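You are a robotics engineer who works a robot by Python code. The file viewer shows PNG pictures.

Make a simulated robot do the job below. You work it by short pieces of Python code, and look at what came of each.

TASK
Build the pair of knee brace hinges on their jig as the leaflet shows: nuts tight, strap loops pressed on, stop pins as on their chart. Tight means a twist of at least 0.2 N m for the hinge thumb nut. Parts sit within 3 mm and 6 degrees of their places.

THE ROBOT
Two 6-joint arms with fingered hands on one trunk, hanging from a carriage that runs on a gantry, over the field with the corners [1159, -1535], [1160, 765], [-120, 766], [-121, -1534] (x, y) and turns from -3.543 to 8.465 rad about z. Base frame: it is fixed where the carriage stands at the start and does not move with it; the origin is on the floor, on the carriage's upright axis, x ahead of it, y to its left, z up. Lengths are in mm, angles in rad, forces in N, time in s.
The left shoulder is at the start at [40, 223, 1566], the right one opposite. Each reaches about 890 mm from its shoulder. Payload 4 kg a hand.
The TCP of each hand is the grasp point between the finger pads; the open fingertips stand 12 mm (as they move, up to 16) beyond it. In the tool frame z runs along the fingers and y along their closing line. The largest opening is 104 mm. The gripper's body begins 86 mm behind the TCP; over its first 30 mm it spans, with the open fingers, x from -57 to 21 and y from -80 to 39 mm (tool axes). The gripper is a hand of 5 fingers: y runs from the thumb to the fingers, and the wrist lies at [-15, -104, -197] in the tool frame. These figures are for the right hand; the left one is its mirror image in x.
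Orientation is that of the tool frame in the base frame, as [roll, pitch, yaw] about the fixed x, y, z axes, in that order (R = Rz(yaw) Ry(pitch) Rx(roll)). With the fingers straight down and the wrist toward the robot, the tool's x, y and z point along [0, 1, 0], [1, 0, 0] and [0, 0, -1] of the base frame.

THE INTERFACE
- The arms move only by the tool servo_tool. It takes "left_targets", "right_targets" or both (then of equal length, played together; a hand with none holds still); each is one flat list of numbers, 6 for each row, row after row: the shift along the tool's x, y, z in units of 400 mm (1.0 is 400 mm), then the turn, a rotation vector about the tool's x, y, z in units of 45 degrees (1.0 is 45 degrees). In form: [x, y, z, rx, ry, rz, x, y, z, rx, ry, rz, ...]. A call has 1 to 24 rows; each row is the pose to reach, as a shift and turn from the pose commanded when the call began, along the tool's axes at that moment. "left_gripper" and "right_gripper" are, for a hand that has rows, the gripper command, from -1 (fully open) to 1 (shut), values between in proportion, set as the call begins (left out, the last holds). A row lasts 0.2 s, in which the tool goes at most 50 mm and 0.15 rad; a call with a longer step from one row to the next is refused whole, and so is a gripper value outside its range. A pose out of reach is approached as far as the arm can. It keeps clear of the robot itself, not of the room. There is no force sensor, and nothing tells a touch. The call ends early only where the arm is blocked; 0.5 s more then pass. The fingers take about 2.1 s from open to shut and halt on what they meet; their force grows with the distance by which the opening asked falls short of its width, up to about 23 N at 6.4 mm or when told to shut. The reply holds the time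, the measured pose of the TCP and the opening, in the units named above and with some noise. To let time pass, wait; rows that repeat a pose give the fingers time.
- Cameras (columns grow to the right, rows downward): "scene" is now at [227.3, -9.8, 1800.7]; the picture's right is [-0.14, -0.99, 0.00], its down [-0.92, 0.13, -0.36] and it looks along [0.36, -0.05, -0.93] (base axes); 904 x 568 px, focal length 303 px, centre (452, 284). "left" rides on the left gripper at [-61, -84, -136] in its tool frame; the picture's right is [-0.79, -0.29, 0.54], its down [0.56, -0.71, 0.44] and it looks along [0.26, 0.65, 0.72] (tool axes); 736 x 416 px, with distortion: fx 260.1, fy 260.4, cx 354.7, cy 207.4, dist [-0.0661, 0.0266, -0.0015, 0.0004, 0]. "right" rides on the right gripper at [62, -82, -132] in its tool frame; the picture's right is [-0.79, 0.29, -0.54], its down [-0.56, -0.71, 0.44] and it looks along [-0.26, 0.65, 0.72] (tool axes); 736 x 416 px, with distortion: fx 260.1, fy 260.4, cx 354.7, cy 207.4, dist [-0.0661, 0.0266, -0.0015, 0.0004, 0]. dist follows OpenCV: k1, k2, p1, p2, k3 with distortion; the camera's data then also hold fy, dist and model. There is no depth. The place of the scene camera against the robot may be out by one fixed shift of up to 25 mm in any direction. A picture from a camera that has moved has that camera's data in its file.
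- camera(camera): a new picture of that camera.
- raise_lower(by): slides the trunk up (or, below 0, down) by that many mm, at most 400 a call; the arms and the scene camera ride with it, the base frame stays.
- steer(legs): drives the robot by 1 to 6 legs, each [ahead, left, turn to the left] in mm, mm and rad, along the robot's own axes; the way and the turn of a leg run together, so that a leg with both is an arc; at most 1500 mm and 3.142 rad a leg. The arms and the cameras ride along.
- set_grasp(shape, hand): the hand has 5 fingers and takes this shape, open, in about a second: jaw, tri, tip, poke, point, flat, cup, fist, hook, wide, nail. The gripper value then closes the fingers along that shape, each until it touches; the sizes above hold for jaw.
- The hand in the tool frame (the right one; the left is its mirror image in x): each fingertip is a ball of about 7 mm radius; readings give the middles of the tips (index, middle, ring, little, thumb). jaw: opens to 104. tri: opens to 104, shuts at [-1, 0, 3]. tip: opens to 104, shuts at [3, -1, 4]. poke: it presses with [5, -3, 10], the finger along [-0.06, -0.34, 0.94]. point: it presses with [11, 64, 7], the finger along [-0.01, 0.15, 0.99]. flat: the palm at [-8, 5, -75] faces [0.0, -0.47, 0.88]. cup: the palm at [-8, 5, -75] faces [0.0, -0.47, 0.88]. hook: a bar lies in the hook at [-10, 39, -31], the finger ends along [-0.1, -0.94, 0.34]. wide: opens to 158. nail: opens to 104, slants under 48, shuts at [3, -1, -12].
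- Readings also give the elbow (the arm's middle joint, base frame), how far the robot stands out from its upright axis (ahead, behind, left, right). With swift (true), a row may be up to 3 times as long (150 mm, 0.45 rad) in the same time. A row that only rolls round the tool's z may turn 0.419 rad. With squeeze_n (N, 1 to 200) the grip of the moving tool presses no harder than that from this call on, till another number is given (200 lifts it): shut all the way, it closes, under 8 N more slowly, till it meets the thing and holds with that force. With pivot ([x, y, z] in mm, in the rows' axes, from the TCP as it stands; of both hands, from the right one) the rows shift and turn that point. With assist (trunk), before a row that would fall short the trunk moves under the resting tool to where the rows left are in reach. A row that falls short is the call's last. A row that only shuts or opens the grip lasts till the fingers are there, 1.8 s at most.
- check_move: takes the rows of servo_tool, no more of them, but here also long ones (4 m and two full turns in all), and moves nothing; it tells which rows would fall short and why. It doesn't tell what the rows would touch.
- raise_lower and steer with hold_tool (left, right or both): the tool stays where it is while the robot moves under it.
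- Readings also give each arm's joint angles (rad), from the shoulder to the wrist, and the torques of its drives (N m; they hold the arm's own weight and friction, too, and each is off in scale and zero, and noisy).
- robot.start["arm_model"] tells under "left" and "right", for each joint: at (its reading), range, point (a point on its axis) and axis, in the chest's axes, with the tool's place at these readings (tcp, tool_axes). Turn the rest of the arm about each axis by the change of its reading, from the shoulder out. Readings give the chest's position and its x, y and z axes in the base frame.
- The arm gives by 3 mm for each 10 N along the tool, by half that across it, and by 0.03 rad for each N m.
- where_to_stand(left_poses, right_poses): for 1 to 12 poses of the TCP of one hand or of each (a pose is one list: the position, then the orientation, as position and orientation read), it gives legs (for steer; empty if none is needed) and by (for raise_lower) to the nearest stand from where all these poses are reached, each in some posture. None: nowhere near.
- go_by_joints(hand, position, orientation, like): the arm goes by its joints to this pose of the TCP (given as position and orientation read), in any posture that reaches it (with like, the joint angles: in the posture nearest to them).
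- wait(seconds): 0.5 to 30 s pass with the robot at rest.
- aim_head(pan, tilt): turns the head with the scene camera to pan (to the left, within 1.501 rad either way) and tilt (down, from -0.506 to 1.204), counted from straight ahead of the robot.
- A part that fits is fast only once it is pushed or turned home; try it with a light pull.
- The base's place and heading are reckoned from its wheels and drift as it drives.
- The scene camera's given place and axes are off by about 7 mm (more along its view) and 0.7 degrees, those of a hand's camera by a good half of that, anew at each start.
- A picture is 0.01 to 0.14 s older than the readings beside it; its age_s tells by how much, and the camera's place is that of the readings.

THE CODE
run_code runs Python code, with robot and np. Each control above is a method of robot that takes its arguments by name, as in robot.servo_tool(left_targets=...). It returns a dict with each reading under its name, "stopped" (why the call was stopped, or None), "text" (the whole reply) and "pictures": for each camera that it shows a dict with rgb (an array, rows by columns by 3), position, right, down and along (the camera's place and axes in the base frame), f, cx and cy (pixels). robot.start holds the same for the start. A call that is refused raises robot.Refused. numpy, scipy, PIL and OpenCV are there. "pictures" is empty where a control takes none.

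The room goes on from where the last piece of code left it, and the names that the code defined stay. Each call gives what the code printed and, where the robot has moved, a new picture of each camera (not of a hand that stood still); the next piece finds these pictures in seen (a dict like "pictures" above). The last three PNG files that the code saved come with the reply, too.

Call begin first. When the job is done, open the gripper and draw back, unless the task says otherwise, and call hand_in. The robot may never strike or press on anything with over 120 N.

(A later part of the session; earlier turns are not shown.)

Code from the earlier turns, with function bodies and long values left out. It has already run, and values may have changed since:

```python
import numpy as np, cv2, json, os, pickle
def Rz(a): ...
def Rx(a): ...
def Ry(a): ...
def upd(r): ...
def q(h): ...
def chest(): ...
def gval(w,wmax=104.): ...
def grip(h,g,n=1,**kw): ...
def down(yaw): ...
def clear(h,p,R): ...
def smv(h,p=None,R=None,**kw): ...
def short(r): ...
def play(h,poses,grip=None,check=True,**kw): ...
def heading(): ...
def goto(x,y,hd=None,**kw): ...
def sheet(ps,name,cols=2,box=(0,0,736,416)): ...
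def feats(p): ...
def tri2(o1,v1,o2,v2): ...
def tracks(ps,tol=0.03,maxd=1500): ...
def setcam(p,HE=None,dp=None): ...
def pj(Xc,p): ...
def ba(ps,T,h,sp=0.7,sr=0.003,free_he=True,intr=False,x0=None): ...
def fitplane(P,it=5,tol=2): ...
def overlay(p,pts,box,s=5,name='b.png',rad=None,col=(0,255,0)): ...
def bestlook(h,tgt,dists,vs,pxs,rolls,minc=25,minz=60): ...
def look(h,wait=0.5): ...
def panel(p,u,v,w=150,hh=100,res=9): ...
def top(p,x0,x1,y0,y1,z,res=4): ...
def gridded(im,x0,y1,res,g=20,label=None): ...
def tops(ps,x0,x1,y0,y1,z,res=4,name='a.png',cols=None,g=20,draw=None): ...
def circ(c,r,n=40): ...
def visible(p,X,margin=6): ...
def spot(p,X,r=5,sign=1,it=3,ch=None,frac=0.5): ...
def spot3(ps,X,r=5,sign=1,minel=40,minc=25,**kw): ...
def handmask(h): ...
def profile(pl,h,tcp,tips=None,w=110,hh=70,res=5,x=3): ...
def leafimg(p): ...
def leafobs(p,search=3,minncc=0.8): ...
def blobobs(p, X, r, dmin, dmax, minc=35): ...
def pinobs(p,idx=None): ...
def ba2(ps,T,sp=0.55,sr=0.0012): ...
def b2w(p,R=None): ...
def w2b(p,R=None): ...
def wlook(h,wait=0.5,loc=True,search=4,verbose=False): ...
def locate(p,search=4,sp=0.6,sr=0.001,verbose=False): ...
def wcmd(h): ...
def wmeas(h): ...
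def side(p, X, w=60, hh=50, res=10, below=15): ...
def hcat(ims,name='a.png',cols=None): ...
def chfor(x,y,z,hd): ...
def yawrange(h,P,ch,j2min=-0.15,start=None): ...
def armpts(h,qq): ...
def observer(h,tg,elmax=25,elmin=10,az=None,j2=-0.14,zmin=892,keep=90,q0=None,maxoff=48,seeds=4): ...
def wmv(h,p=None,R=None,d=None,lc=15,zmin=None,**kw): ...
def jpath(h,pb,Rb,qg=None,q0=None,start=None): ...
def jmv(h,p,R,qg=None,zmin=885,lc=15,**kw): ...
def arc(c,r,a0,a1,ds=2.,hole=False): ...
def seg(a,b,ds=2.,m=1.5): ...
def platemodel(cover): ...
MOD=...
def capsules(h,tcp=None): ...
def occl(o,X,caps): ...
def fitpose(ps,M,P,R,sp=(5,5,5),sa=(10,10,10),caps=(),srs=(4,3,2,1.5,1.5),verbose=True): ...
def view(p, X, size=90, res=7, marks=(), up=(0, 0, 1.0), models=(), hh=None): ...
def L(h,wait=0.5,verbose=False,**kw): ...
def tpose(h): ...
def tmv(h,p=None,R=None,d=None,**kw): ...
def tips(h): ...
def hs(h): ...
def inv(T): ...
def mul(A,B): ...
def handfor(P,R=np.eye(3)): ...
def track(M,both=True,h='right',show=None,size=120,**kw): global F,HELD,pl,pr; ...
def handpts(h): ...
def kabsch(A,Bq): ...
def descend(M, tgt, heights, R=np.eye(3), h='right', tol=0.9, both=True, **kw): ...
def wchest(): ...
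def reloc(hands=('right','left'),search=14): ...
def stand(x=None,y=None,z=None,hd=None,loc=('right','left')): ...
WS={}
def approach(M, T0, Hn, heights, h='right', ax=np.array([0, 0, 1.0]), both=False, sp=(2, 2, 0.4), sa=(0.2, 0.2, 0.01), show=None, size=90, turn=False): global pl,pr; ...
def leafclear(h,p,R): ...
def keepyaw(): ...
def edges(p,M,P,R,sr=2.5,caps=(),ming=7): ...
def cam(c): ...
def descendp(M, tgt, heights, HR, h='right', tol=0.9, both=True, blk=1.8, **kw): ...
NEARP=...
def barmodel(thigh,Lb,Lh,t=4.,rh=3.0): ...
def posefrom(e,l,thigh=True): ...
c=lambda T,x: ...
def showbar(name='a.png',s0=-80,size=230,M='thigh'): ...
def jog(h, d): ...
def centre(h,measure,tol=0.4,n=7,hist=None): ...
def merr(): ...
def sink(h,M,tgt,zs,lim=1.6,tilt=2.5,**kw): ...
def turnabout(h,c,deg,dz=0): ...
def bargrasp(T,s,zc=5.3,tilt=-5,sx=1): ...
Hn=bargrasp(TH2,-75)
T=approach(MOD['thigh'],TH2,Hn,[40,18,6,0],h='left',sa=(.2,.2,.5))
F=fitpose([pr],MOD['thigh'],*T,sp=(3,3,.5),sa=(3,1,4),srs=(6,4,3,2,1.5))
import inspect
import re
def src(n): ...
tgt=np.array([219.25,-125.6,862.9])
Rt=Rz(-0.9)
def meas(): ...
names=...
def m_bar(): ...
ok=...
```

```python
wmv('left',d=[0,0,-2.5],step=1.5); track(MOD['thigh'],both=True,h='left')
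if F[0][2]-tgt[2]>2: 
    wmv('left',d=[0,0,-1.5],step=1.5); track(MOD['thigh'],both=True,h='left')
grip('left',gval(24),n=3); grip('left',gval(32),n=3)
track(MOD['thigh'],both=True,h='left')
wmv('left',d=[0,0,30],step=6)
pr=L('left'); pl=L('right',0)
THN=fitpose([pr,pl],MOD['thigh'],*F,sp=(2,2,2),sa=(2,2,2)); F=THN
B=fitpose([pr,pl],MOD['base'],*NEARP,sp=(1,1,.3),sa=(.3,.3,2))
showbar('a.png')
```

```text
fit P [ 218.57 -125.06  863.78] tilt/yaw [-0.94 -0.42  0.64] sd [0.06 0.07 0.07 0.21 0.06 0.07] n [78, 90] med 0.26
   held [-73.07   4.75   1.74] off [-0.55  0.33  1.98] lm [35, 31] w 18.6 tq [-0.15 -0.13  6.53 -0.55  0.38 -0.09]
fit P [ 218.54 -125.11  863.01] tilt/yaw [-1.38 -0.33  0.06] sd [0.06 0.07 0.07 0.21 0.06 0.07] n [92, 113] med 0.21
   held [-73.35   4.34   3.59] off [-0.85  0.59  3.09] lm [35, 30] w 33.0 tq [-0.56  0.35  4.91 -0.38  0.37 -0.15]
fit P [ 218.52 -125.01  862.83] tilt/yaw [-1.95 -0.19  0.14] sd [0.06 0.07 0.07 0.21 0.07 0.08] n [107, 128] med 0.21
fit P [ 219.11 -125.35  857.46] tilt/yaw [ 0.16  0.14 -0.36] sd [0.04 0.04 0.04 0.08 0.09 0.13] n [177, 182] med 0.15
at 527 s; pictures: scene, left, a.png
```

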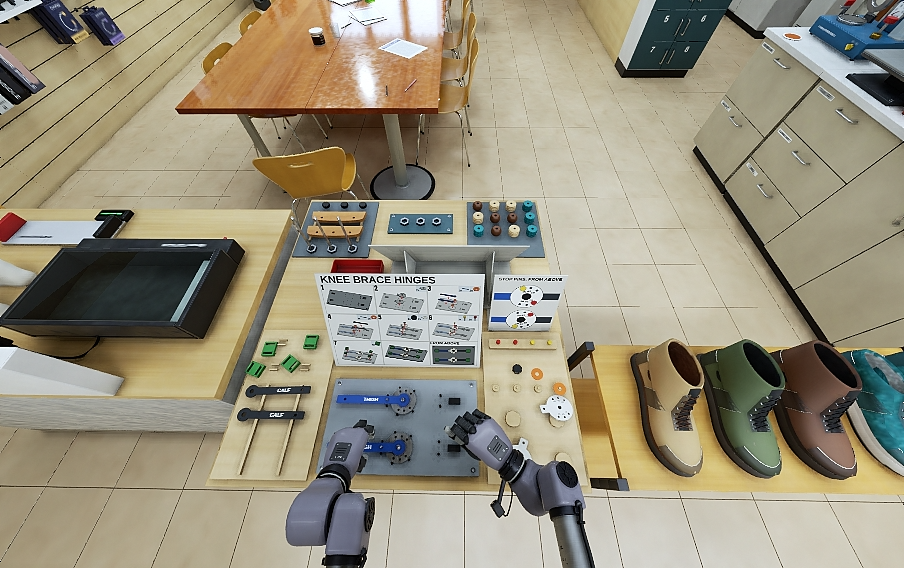

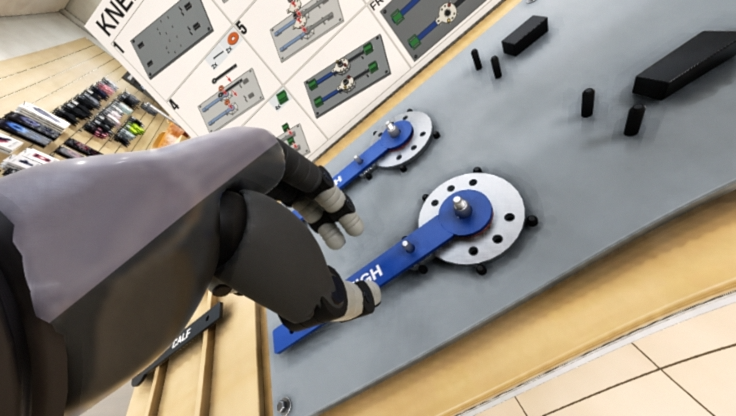

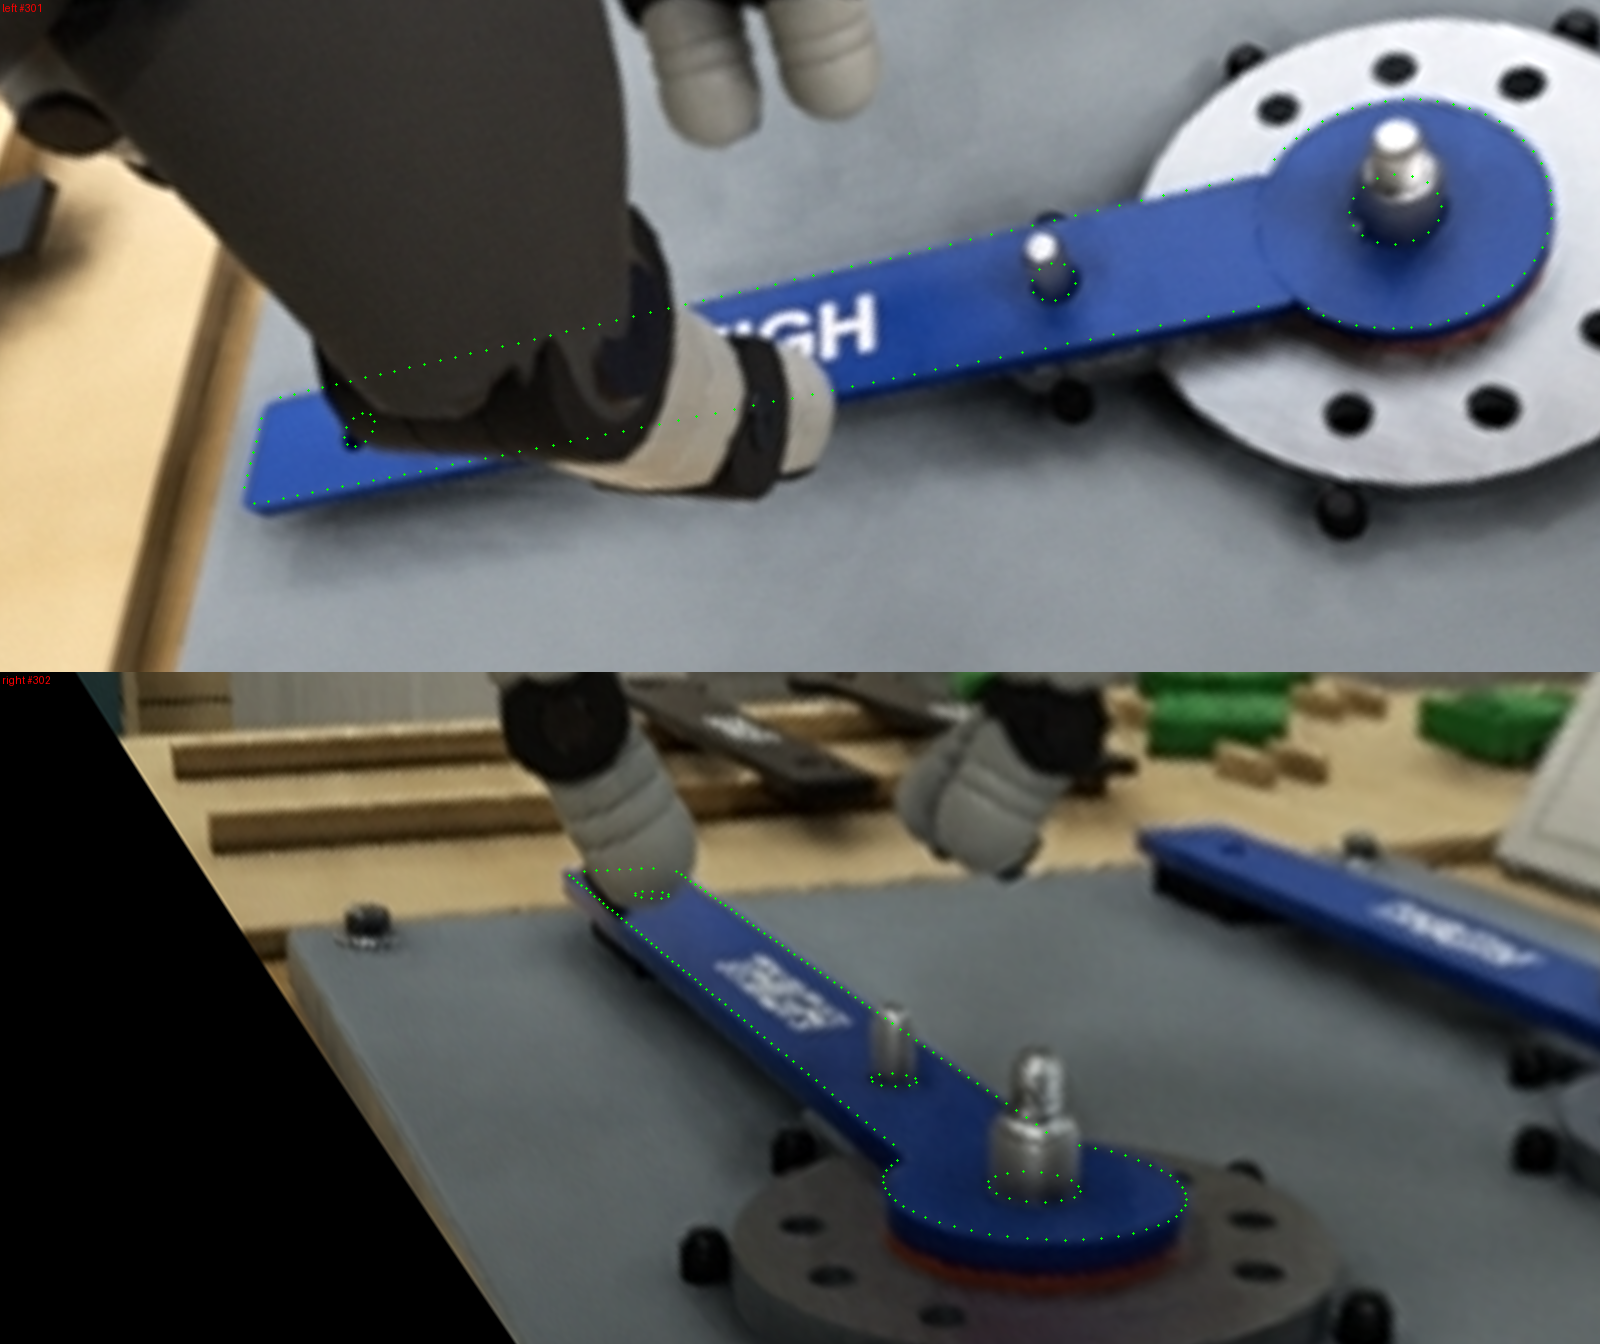

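```python
import linecache,time
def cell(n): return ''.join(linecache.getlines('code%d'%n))
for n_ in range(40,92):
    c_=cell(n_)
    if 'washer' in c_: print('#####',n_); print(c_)
```

```text
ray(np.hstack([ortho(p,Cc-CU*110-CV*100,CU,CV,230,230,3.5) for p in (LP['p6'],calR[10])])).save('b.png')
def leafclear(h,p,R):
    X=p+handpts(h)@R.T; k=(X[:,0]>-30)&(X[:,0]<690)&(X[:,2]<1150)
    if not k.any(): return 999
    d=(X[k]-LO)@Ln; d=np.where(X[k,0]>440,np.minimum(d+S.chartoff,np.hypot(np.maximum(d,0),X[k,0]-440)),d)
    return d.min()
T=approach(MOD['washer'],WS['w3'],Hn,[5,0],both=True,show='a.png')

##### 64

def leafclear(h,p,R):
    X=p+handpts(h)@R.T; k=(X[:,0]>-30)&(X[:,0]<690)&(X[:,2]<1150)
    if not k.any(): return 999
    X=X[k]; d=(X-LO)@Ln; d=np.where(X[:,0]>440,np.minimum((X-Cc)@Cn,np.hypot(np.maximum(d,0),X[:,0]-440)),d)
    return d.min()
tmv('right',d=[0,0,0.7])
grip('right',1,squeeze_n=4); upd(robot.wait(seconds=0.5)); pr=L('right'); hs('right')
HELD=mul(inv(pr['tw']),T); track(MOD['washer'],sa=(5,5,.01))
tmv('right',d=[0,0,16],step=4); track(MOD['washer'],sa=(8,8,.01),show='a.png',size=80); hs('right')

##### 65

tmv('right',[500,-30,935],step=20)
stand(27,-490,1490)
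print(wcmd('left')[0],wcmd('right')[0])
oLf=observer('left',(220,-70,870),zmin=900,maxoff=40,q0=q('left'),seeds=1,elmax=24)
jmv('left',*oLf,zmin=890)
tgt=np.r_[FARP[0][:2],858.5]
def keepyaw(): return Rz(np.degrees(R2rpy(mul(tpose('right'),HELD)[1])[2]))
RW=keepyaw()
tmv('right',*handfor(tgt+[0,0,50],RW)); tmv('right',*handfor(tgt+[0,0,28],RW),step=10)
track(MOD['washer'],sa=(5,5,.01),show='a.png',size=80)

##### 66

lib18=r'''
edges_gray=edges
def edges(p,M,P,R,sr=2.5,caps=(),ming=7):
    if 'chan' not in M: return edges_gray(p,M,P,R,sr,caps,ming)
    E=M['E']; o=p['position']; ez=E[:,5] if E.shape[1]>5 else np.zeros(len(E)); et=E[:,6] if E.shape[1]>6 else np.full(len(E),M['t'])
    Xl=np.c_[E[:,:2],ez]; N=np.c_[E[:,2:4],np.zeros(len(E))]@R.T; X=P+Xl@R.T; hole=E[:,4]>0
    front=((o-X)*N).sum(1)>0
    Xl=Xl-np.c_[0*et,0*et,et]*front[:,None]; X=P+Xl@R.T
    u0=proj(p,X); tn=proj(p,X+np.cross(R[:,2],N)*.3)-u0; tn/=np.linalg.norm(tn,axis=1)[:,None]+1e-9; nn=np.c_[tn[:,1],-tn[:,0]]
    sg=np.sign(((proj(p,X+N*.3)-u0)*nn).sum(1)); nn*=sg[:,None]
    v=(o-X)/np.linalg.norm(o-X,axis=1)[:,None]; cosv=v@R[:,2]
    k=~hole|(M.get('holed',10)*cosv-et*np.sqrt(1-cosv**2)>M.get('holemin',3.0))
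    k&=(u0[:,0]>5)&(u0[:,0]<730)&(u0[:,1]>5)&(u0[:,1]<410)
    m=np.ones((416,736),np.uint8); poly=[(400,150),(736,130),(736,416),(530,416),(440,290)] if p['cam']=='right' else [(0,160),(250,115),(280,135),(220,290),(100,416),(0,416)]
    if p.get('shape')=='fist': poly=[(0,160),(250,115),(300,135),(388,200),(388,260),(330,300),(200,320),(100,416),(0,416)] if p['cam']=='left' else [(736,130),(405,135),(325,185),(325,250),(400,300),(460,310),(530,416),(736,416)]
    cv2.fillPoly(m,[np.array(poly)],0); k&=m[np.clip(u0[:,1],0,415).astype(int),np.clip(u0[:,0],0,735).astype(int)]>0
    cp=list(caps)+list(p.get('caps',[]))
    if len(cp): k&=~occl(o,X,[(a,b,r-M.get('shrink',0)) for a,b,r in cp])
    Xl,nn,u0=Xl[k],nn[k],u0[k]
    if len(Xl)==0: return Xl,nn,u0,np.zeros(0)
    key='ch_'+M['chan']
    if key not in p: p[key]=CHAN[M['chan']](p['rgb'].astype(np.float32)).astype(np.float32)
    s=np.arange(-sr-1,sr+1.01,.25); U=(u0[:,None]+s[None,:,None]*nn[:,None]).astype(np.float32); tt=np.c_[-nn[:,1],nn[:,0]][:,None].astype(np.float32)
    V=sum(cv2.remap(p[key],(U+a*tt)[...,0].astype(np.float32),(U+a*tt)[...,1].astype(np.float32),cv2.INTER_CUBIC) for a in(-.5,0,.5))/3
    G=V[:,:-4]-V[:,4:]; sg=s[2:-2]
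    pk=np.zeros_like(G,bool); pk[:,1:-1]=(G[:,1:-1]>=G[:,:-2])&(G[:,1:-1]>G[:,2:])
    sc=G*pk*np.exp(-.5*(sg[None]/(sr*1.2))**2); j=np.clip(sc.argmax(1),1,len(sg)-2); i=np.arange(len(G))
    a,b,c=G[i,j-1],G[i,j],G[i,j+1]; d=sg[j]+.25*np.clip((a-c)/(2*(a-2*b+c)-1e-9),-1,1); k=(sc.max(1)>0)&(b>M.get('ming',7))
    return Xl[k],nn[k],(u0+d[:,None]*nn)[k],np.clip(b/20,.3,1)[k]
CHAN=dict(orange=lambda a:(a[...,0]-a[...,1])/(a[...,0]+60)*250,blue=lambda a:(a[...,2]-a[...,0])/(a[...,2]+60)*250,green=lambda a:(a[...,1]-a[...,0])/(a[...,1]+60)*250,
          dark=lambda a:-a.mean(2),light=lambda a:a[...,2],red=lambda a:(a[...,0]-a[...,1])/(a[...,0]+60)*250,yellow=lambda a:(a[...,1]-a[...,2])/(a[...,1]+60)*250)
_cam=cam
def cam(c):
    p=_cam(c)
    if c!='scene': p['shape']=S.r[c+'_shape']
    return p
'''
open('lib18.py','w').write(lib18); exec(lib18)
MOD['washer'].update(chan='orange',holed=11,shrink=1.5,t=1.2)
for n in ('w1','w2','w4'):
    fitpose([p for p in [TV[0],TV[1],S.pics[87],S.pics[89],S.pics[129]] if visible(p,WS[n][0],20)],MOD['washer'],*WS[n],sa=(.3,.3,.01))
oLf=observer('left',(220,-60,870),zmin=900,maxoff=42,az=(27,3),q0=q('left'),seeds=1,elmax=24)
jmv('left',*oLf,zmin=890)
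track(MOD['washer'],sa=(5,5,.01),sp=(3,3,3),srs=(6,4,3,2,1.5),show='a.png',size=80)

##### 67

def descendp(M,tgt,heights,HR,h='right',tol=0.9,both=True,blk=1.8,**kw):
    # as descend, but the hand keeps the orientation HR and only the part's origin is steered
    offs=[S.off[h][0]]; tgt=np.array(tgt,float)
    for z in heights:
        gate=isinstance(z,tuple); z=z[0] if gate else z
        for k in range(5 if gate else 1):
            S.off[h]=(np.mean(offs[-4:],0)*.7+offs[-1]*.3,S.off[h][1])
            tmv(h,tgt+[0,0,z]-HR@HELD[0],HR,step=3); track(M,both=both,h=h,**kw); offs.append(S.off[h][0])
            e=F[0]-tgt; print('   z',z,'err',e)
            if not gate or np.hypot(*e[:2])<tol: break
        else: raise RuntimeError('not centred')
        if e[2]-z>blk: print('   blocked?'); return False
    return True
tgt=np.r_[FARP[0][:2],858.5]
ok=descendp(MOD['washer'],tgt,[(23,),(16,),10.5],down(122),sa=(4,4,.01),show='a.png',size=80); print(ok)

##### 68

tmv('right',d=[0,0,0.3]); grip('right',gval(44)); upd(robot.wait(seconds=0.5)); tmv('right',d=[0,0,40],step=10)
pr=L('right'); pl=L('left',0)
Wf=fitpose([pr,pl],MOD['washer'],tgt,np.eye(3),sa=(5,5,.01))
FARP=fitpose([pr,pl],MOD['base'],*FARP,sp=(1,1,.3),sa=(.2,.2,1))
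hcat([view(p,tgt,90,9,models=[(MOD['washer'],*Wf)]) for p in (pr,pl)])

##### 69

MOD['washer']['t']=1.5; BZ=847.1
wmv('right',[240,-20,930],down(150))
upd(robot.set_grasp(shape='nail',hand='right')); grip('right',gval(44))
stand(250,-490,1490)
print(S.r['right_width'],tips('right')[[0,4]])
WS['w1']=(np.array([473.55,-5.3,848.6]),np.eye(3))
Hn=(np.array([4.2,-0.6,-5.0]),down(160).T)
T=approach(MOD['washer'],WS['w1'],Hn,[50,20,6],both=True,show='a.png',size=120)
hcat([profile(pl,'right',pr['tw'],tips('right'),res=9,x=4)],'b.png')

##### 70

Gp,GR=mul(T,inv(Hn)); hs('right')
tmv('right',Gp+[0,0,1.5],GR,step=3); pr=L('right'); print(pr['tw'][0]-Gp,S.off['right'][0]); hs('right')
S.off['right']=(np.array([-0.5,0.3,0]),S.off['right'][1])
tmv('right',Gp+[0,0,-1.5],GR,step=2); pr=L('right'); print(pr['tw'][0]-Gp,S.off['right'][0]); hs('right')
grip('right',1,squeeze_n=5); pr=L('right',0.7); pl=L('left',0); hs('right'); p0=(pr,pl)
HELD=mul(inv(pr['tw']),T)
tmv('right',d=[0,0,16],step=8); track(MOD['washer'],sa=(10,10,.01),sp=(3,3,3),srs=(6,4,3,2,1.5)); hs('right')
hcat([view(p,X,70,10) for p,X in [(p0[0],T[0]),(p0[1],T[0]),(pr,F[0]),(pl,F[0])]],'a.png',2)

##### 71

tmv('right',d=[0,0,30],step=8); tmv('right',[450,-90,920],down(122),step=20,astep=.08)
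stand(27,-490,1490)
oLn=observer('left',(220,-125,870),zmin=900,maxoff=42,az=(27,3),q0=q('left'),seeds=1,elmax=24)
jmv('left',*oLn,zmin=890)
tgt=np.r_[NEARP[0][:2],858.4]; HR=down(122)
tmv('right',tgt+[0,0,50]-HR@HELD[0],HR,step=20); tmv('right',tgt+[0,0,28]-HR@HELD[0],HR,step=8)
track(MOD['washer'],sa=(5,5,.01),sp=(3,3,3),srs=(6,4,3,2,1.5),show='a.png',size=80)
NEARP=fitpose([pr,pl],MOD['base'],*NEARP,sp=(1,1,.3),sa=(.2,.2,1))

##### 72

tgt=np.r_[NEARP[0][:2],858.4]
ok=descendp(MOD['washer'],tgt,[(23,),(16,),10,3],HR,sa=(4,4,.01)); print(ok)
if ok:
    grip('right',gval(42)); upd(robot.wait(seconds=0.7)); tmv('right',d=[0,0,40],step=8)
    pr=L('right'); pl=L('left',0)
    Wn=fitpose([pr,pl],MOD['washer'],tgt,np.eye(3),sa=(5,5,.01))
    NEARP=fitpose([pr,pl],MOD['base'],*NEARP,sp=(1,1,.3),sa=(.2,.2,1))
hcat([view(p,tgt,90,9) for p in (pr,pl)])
at 527 s; pictures: none, as the robot has not moved
```

```python
print({k:v[0] for k,v in WS.items()})
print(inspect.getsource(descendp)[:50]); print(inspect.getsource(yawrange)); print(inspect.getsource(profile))
wmv('left',[100,-110,950],down(90),step=25)
upd(robot.set_grasp(shape='fist',hand='left'))
wmv('right',d=[30,0,25])
print(q('left'),q('right'))
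```

```text
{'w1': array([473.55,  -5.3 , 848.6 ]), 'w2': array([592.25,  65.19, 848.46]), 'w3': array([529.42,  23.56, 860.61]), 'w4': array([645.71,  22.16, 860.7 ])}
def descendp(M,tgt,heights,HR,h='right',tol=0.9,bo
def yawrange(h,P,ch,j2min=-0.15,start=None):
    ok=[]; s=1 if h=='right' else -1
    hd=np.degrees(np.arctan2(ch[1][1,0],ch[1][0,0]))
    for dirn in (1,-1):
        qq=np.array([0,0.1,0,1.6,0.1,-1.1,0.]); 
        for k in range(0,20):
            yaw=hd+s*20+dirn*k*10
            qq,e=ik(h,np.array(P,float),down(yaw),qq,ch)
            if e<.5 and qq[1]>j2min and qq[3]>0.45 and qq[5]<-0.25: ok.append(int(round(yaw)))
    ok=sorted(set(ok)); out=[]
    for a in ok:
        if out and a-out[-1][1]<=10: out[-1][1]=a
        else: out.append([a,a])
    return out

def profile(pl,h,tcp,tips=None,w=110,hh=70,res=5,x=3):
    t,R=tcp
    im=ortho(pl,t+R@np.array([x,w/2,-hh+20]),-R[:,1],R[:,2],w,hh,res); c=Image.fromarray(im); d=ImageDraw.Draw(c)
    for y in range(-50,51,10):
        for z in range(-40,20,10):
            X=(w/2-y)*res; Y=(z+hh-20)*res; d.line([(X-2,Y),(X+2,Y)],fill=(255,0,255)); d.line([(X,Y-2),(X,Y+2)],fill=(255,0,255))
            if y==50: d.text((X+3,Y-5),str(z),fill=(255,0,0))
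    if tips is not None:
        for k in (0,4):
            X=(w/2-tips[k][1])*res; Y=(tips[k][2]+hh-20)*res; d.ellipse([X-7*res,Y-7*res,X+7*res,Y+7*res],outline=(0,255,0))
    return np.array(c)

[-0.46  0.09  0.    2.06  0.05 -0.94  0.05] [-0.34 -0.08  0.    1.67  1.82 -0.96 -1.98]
at 530 s; pictures: scene, right, left
```

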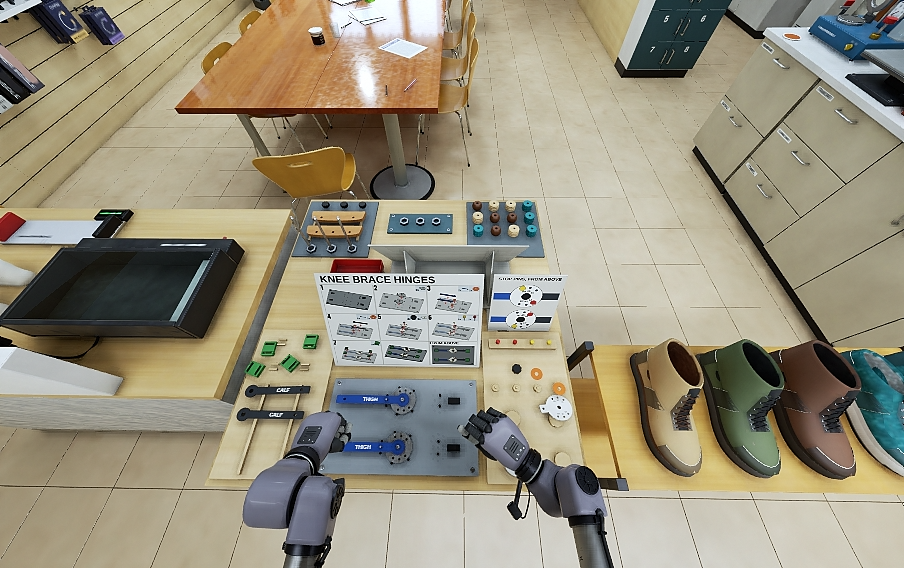

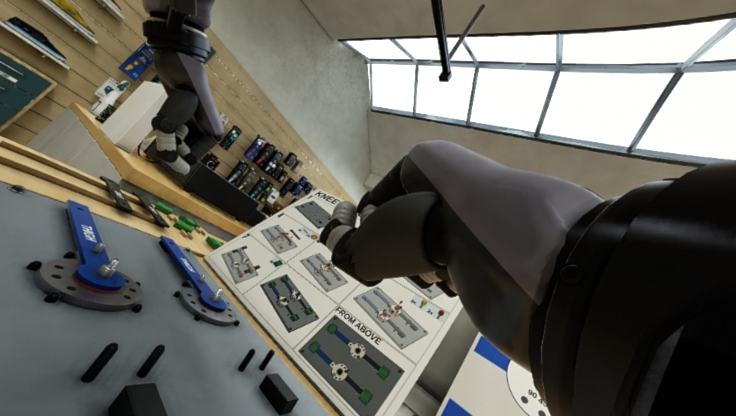

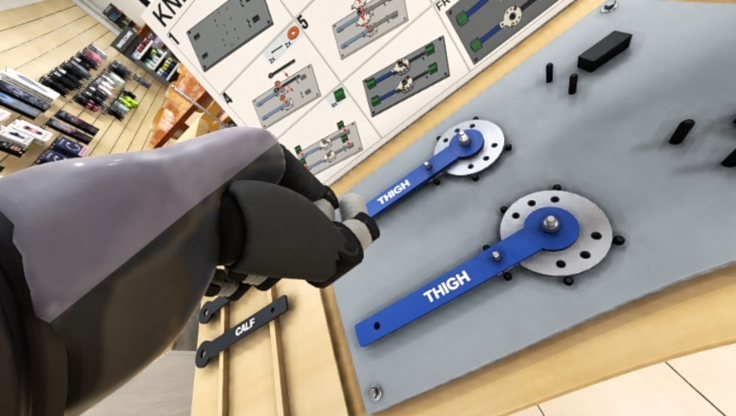

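```python
jmv('right',[590,-90,960],down(110),qg=[-.1,0,0,1.9,.1,-1.2,-.2],zmin=895)
upd(robot.set_grasp(shape='nail',hand='right')); grip('right',gval(44))
stand(310,-450,1490)
for P_ in [(592,65,853),(645,22,864),(640,-24,864),(535,76,860),(483,147,880),(637,147,880)]:
    print(P_,yawrange('right',w2b(P_),chest()))
oL=observer('left',(610,30,860),zmin=905,maxoff=42,az=(27,6),q0=[0.09,-.14,0,.85,2.11,-.72,-2.5],seeds=2,elmax=24)
```

```text
stand [ 310.22 -449.99 1489.56] hd 89.94
  reloc right n 52 med 0.04 dp [-0.95  0.26 -0.78] [-0.06 -0.01 -0.08]
  reloc left n 36 med 0.05 dp [ 0.18  0.25 -0.98] [ 0.06 -0.1   0.18]
  WB yaw 0.01 shift at the jig [-0.37 -0.21 -0.22] chest [ 310.11 -449.69 1488.68]
(592, 65, 853) [[0, 160]]
(645, 22, 864) [[-30, 180]]
(640, -24, 864) [[-80, 220]]
(535, 76, 860) [[70, 170]]
(483, 147, 880) [[100, 140]]
(637, 147, 880) [[30, 130]]
observer left p [381.6   42.14 985.44] d 361 px 585 273 el 16 az 20 cost 268 zmin 905 x range 91.0 403.0 q [ 0.16 -0.14  0.    1.07  1.88 -1.08 -2.14]
at 538 s; pictures: scene, right, left
```

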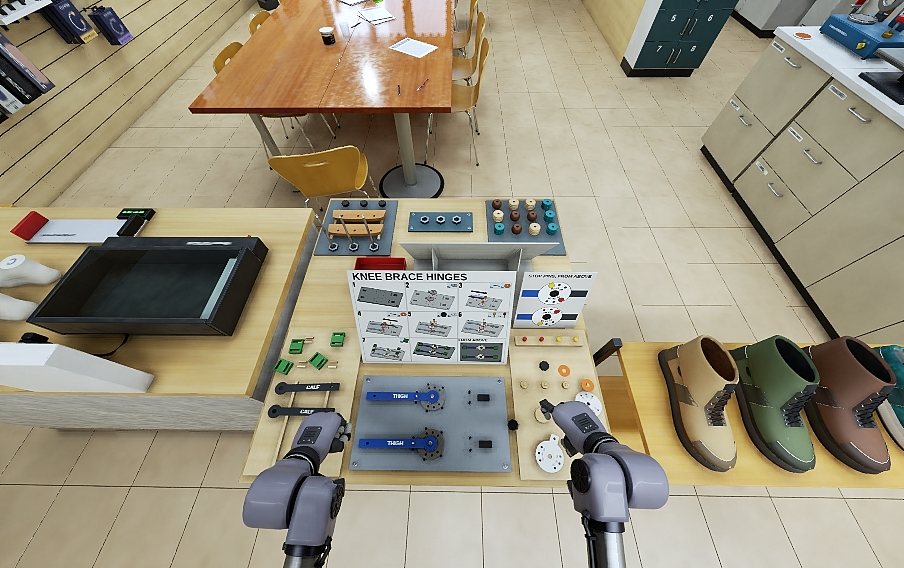

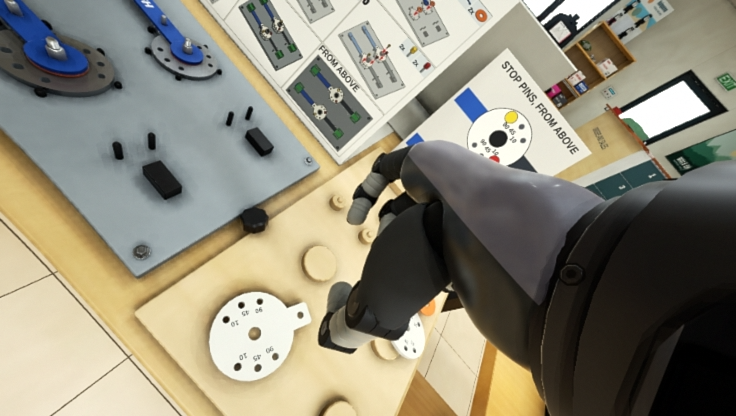

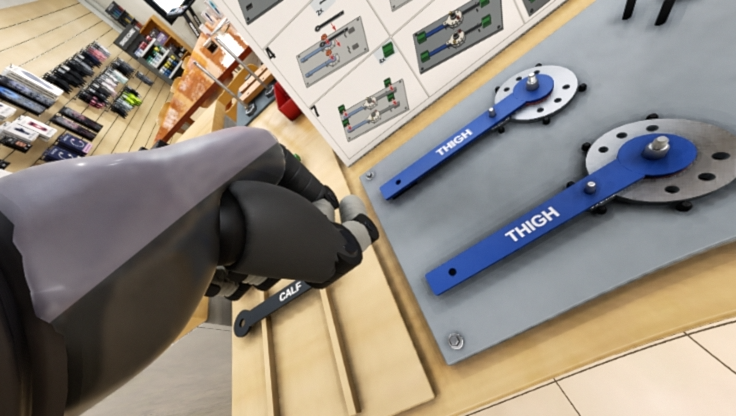

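```python
jmv('left',*oL,qg=[0.16,-.14,0,1.07,1.88,-1.08,-2.14],zmin=895)
upd(robot.set_grasp(shape='tri',hand='right')); grip('right',gval(44))
Hn=(np.array([-1,1,3.3]),down(160).T)
T=approach(MOD['washer'],WS['w4'],Hn,[60],both=True)
SV=[pr,pl]
hcat([view(p,[630,0,858],170,5,models=[(MOD['washer'],*T)]) for p in (pr,pl)],'a.png')
```

```text
Traceback (most recent call last):
  File "code105", line 1, in <module>
    jmv('left',*oL,qg=[0.16,-.14,0,1.07,1.88,-1.08,-2.14],zmin=895)
    ~~~^^^^^^^^^^^^^^^^^^^^^^^^^^^^^^^^^^^^^^^^^^^^^^^^^^^^^^^^^^^^
RuntimeError: z clearance 880
at 538 s; pictures: none, as the robot has not moved
```

```python
wmv('left',d=[0,0,40])
jmv('left',oL[0]+[0,-10,35],oL[1],qg=[0.16,-.14,0,1.07,1.88,-1.08,-2.14],zmin=895)
wmv('left',*oL,step=15)
upd(robot.set_grasp(shape='tri',hand='right')); grip('right',gval(44))
Hn=(np.array([-1,1,3.3]),down(160).T)
T=approach(MOD['washer'],WS['w4'],Hn,[60],both=True)
SV=[pr,pl]
hcat([view(p,[630,0,858],170,5,models=[(MOD['washer'],*T)]) for p in (pr,pl)],'a.png')
```

```text
z 60 part [645.85  21.47 861.34] [-0.05 -0.1  -0.  ] in hand [-1.75  1.65 62.41] err [-0.75  0.65 -0.89] off [ 0.54 -1.42 -0.24] lm 95 tq [11.43  7.13  0.07]
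at 548 s; pictures: scene, right, left, a.png
```

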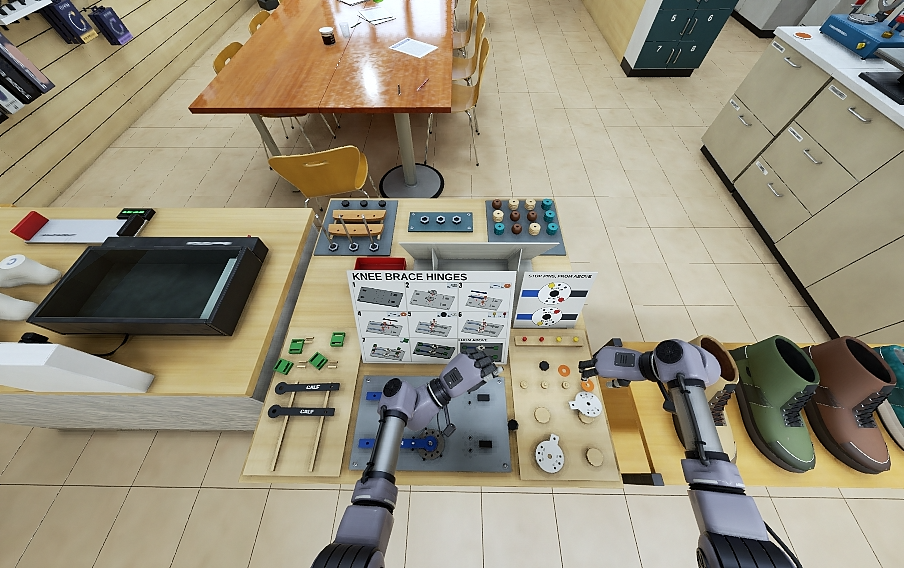

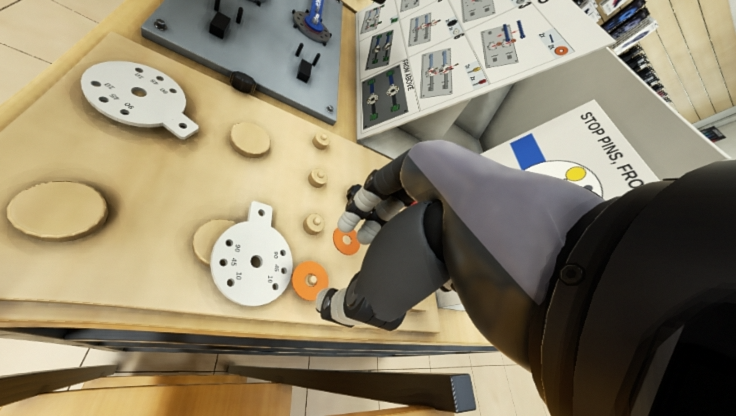

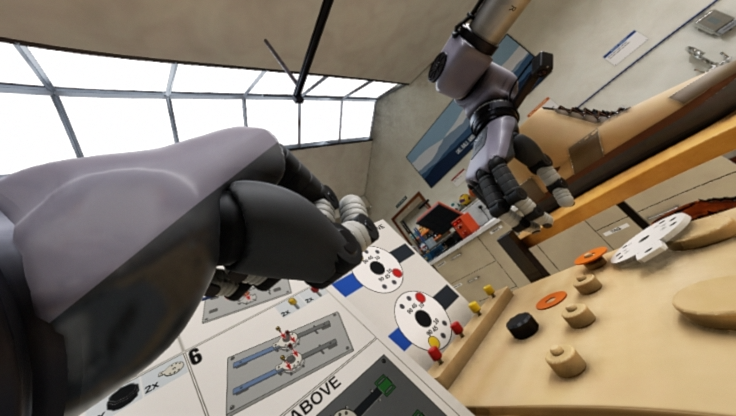

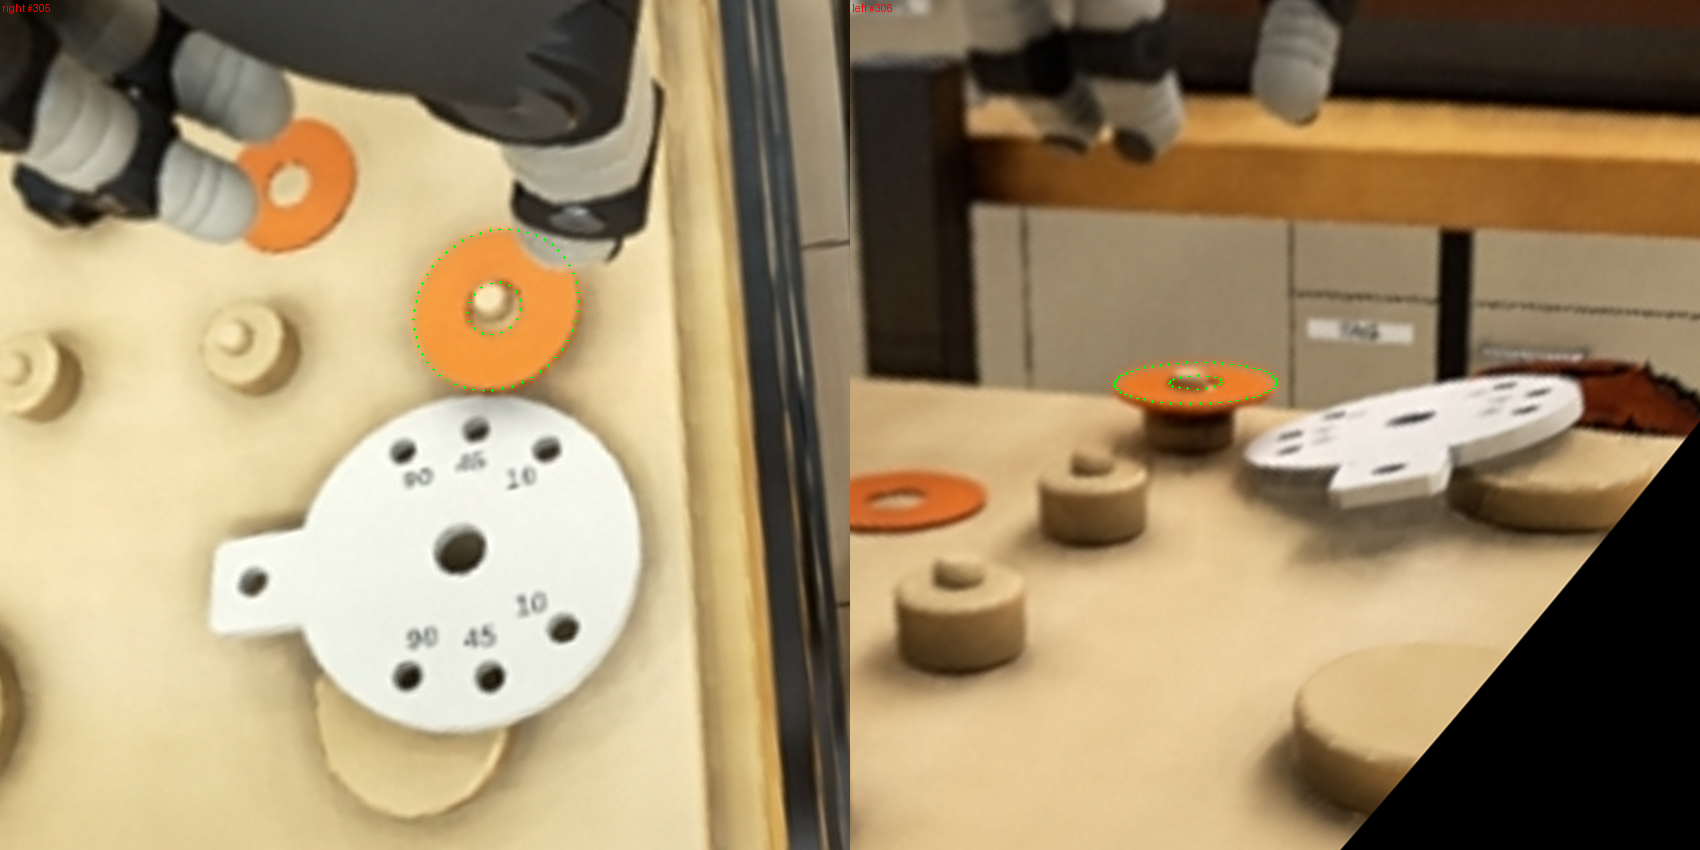

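```python
C2=fitpose(SV,MOD['cover'],[640,-24,859],Rx(-17)@Rz(5),sp=(5,5,5),sa=(8,8,8),srs=(8,6,4,3,2,1.5,1.5))
C2=fitpose(SV,MOD['cover'],*C2,sp=(5,5,5),sa=(8,8,8))
hcat([view(p,C2[0],120,7,models=[(MOD['cover'],*C2)]) for p in SV],'b.png')
WS['w4']=T
T=approach(MOD['washer'],WS['w4'],Hn,[25,12],both=True,show='a.png')
```

```text
fit P [637.49 -25.97 859.07] tilt/yaw [-12.6    3.59   5.63] sd [0.04 0.04 0.03 0.07 0.06 0.08] n [160, 246] med 0.15
fit P [637.49 -25.97 859.07] tilt/yaw [-12.6    3.59   5.63] sd [0.04 0.04 0.03 0.07 0.06 0.08] n [160, 246] med 0.14
  z 25 part [645.85  21.94 861.16] [-0.02 -0.21 -0.  ] in hand [ 0.1   0.03 28.87] err [ 1.1  -0.97  0.57] off [0.03 0.49 0.15] lm 66 tq [11.89  7.01 -0.08]
  z 12 part [645.48  22.06 861.13] [-0.02 -0.07 -0.  ] in hand [-2.12  1.7  14.62] err [-1.12  0.7  -0.68] off [-0.05 -0.64 -0.55] lm 51 tq [12.26  6.76 -0.16]
at 550 s; pictures: scene, right, b.png, a.png
```

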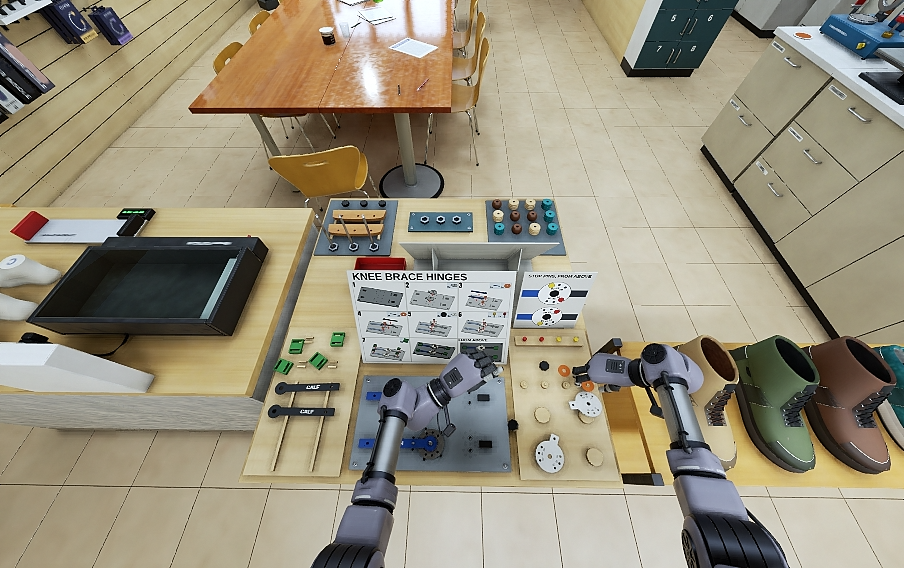

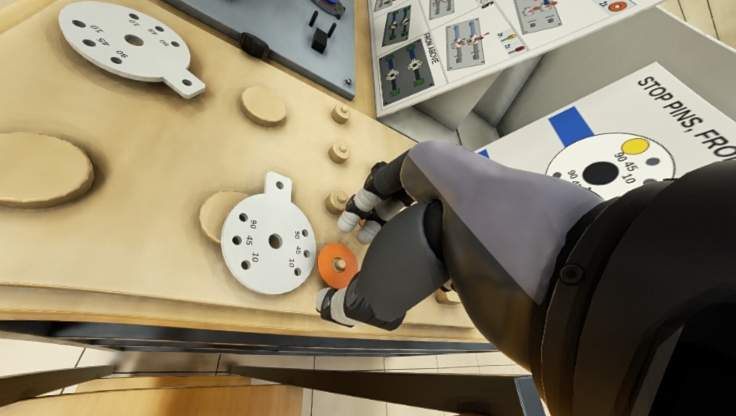

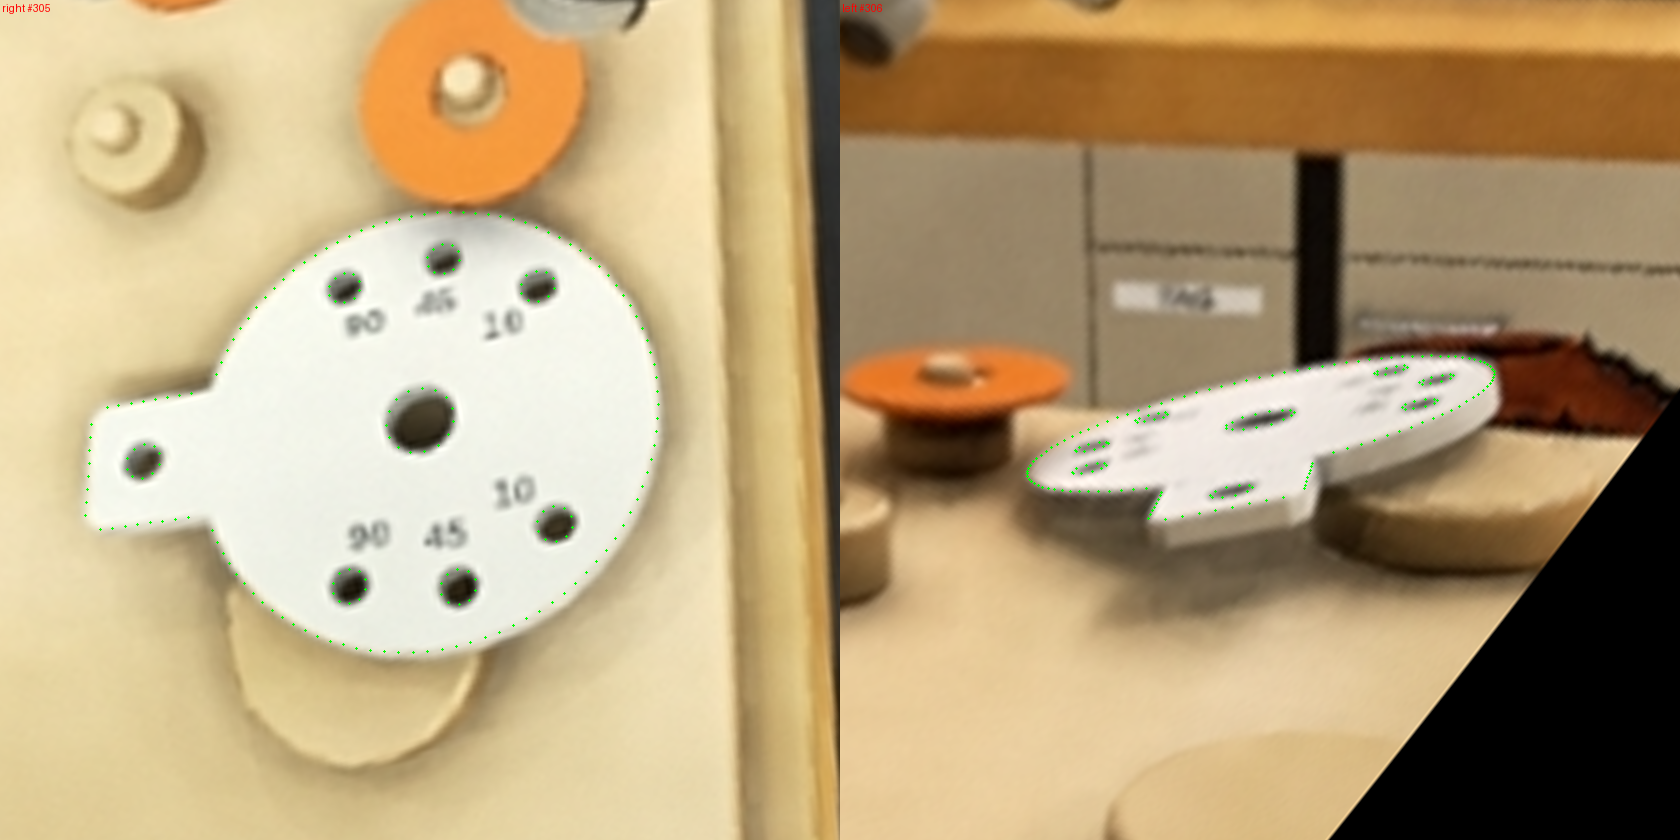

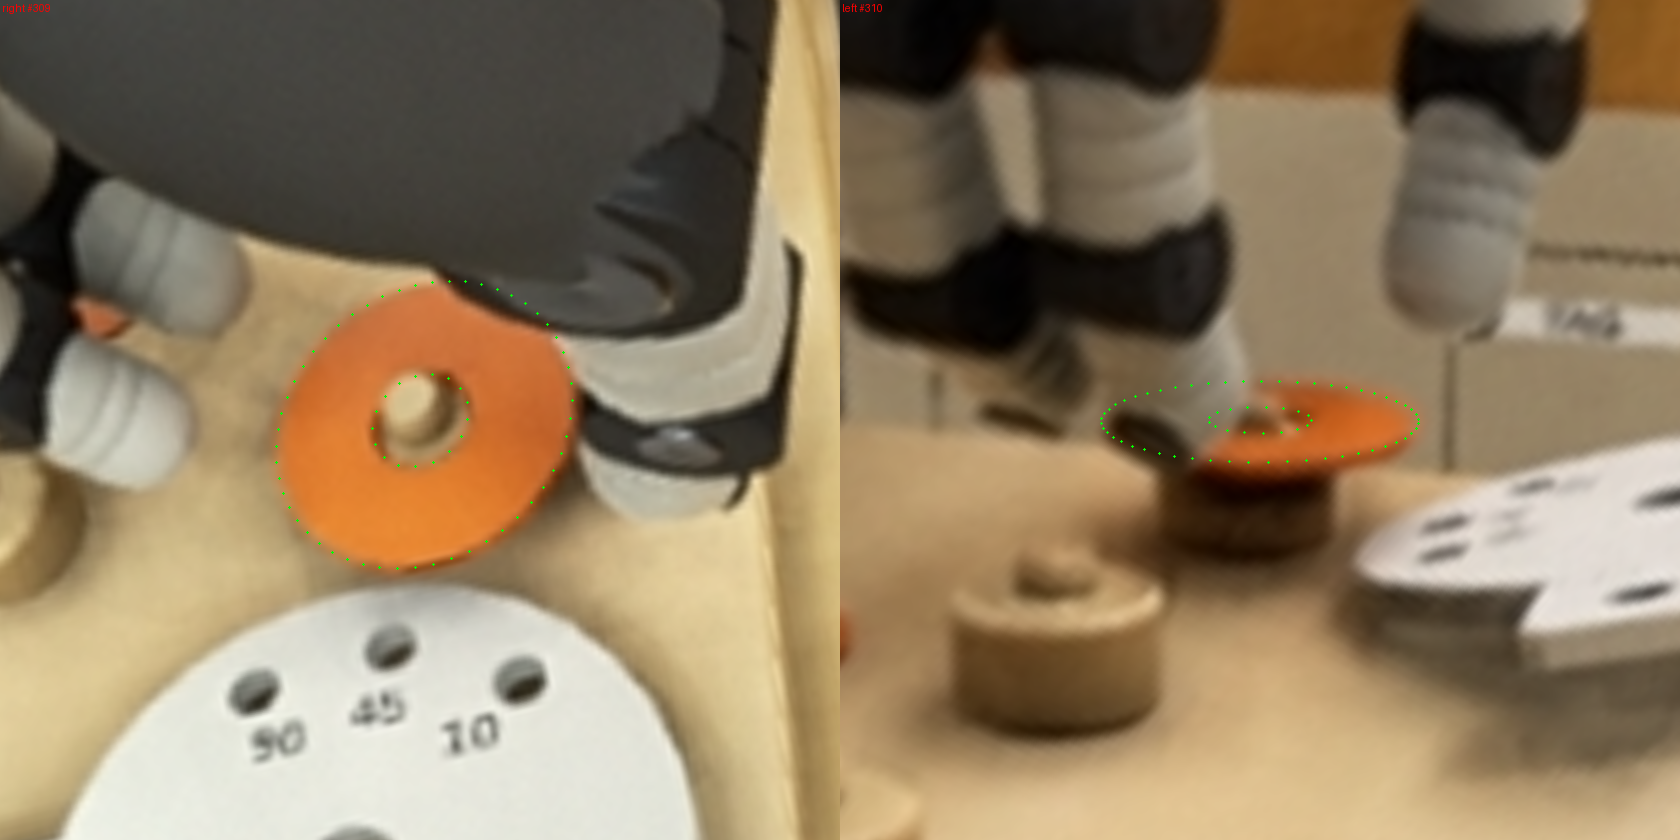

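```python
T=approach(MOD['washer'],WS['w4'],Hn,[5,0],both=True)
rel=mul(inv(pr['tw']),T)[0]
if abs(rel[2]-3.3)>0.9: wmv('right',d=[0,0,3.3-rel[2]]); pr=L('right'); print(mul(inv(pr['tw']),T)[0])
grip('right',gval(36),squeeze_n=4,n=2); grip('right',1,squeeze_n=4); upd(robot.wait(seconds=0.5)); pr=L('right'); hs('right')
HELD=mul(inv(pr['tw']),T); track(MOD['washer'],sa=(5,5,.01))
tmv('right',d=[0,0,16],step=4); track(MOD['washer'],sa=(8,8,.01),show='a.png',size=80); hs('right')
```

```text
z 5 part [645.61  21.56 861.25] [ 0.04  0.04 -0.  ] in hand [-1.3   1.38  9.14] err [-0.3   0.38  0.84] off [-0.06 -0.98  0.19] lm 50 tq [12.33  6.91 -0.13]
  z 0 part [645.45  22.04 861.31] [ 0.03  0.04 -0.  ] in hand [-1.62  0.73  3.37] err [-0.62 -0.27  0.07] off [-0.7  -1.01  0.32] lm 46 tq [12.65  6.75 -0.11]
right t 556.4 meas-cmd [-1.35 -0.88  0.73] [-0.01 -0.19 -0.27] w 25.7 tq [12.53  7.16  6.5  -0.11 -0.1  -0.07] tips [[7.0, 18.6, 4.2], [-9.5, 20.4, 3.6], [0.3, -21.5, 3.0]]
fit P [646.52  22.99 861.63] tilt/yaw [-0.73  0.35 -0.  ] sd [0.1  0.1  0.16 0.62 0.58 0.01] n [34, 17] med 0.18
   held [-2.98 -0.23  3.1 ] off [-1.   -0.99  0.36] lm [45, 0] w 25.7 tq [12.67  6.85  6.41 -0.13 -0.07 -0.07]
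fit P [646.94  24.07 877.58] tilt/yaw [-0.41 -0.13 -0.03] sd [0.11 0.1  0.15 0.55 0.6  0.01] n [34, 17] med 0.15
   held [-3.6  -0.65  3.21] off [-1.18 -0.36  0.41] lm [57, 0] w 25.6 tq [12.6   6.43  6.72  0.06 -0.12 -0.04]
right t 558.7 meas-cmd [-1.15  0.52  0.03] [-0.01 -0.19 -0.38] w 25.6 tq [12.6   6.43  6.72  0.06 -0.12 -0.04] tips [[6.5, 18.2, 4.5], [-9.7, 18.4, 3.4], [0.3, -21.5, 3.0]]
at 559 s; pictures: scene, right, a.png
```

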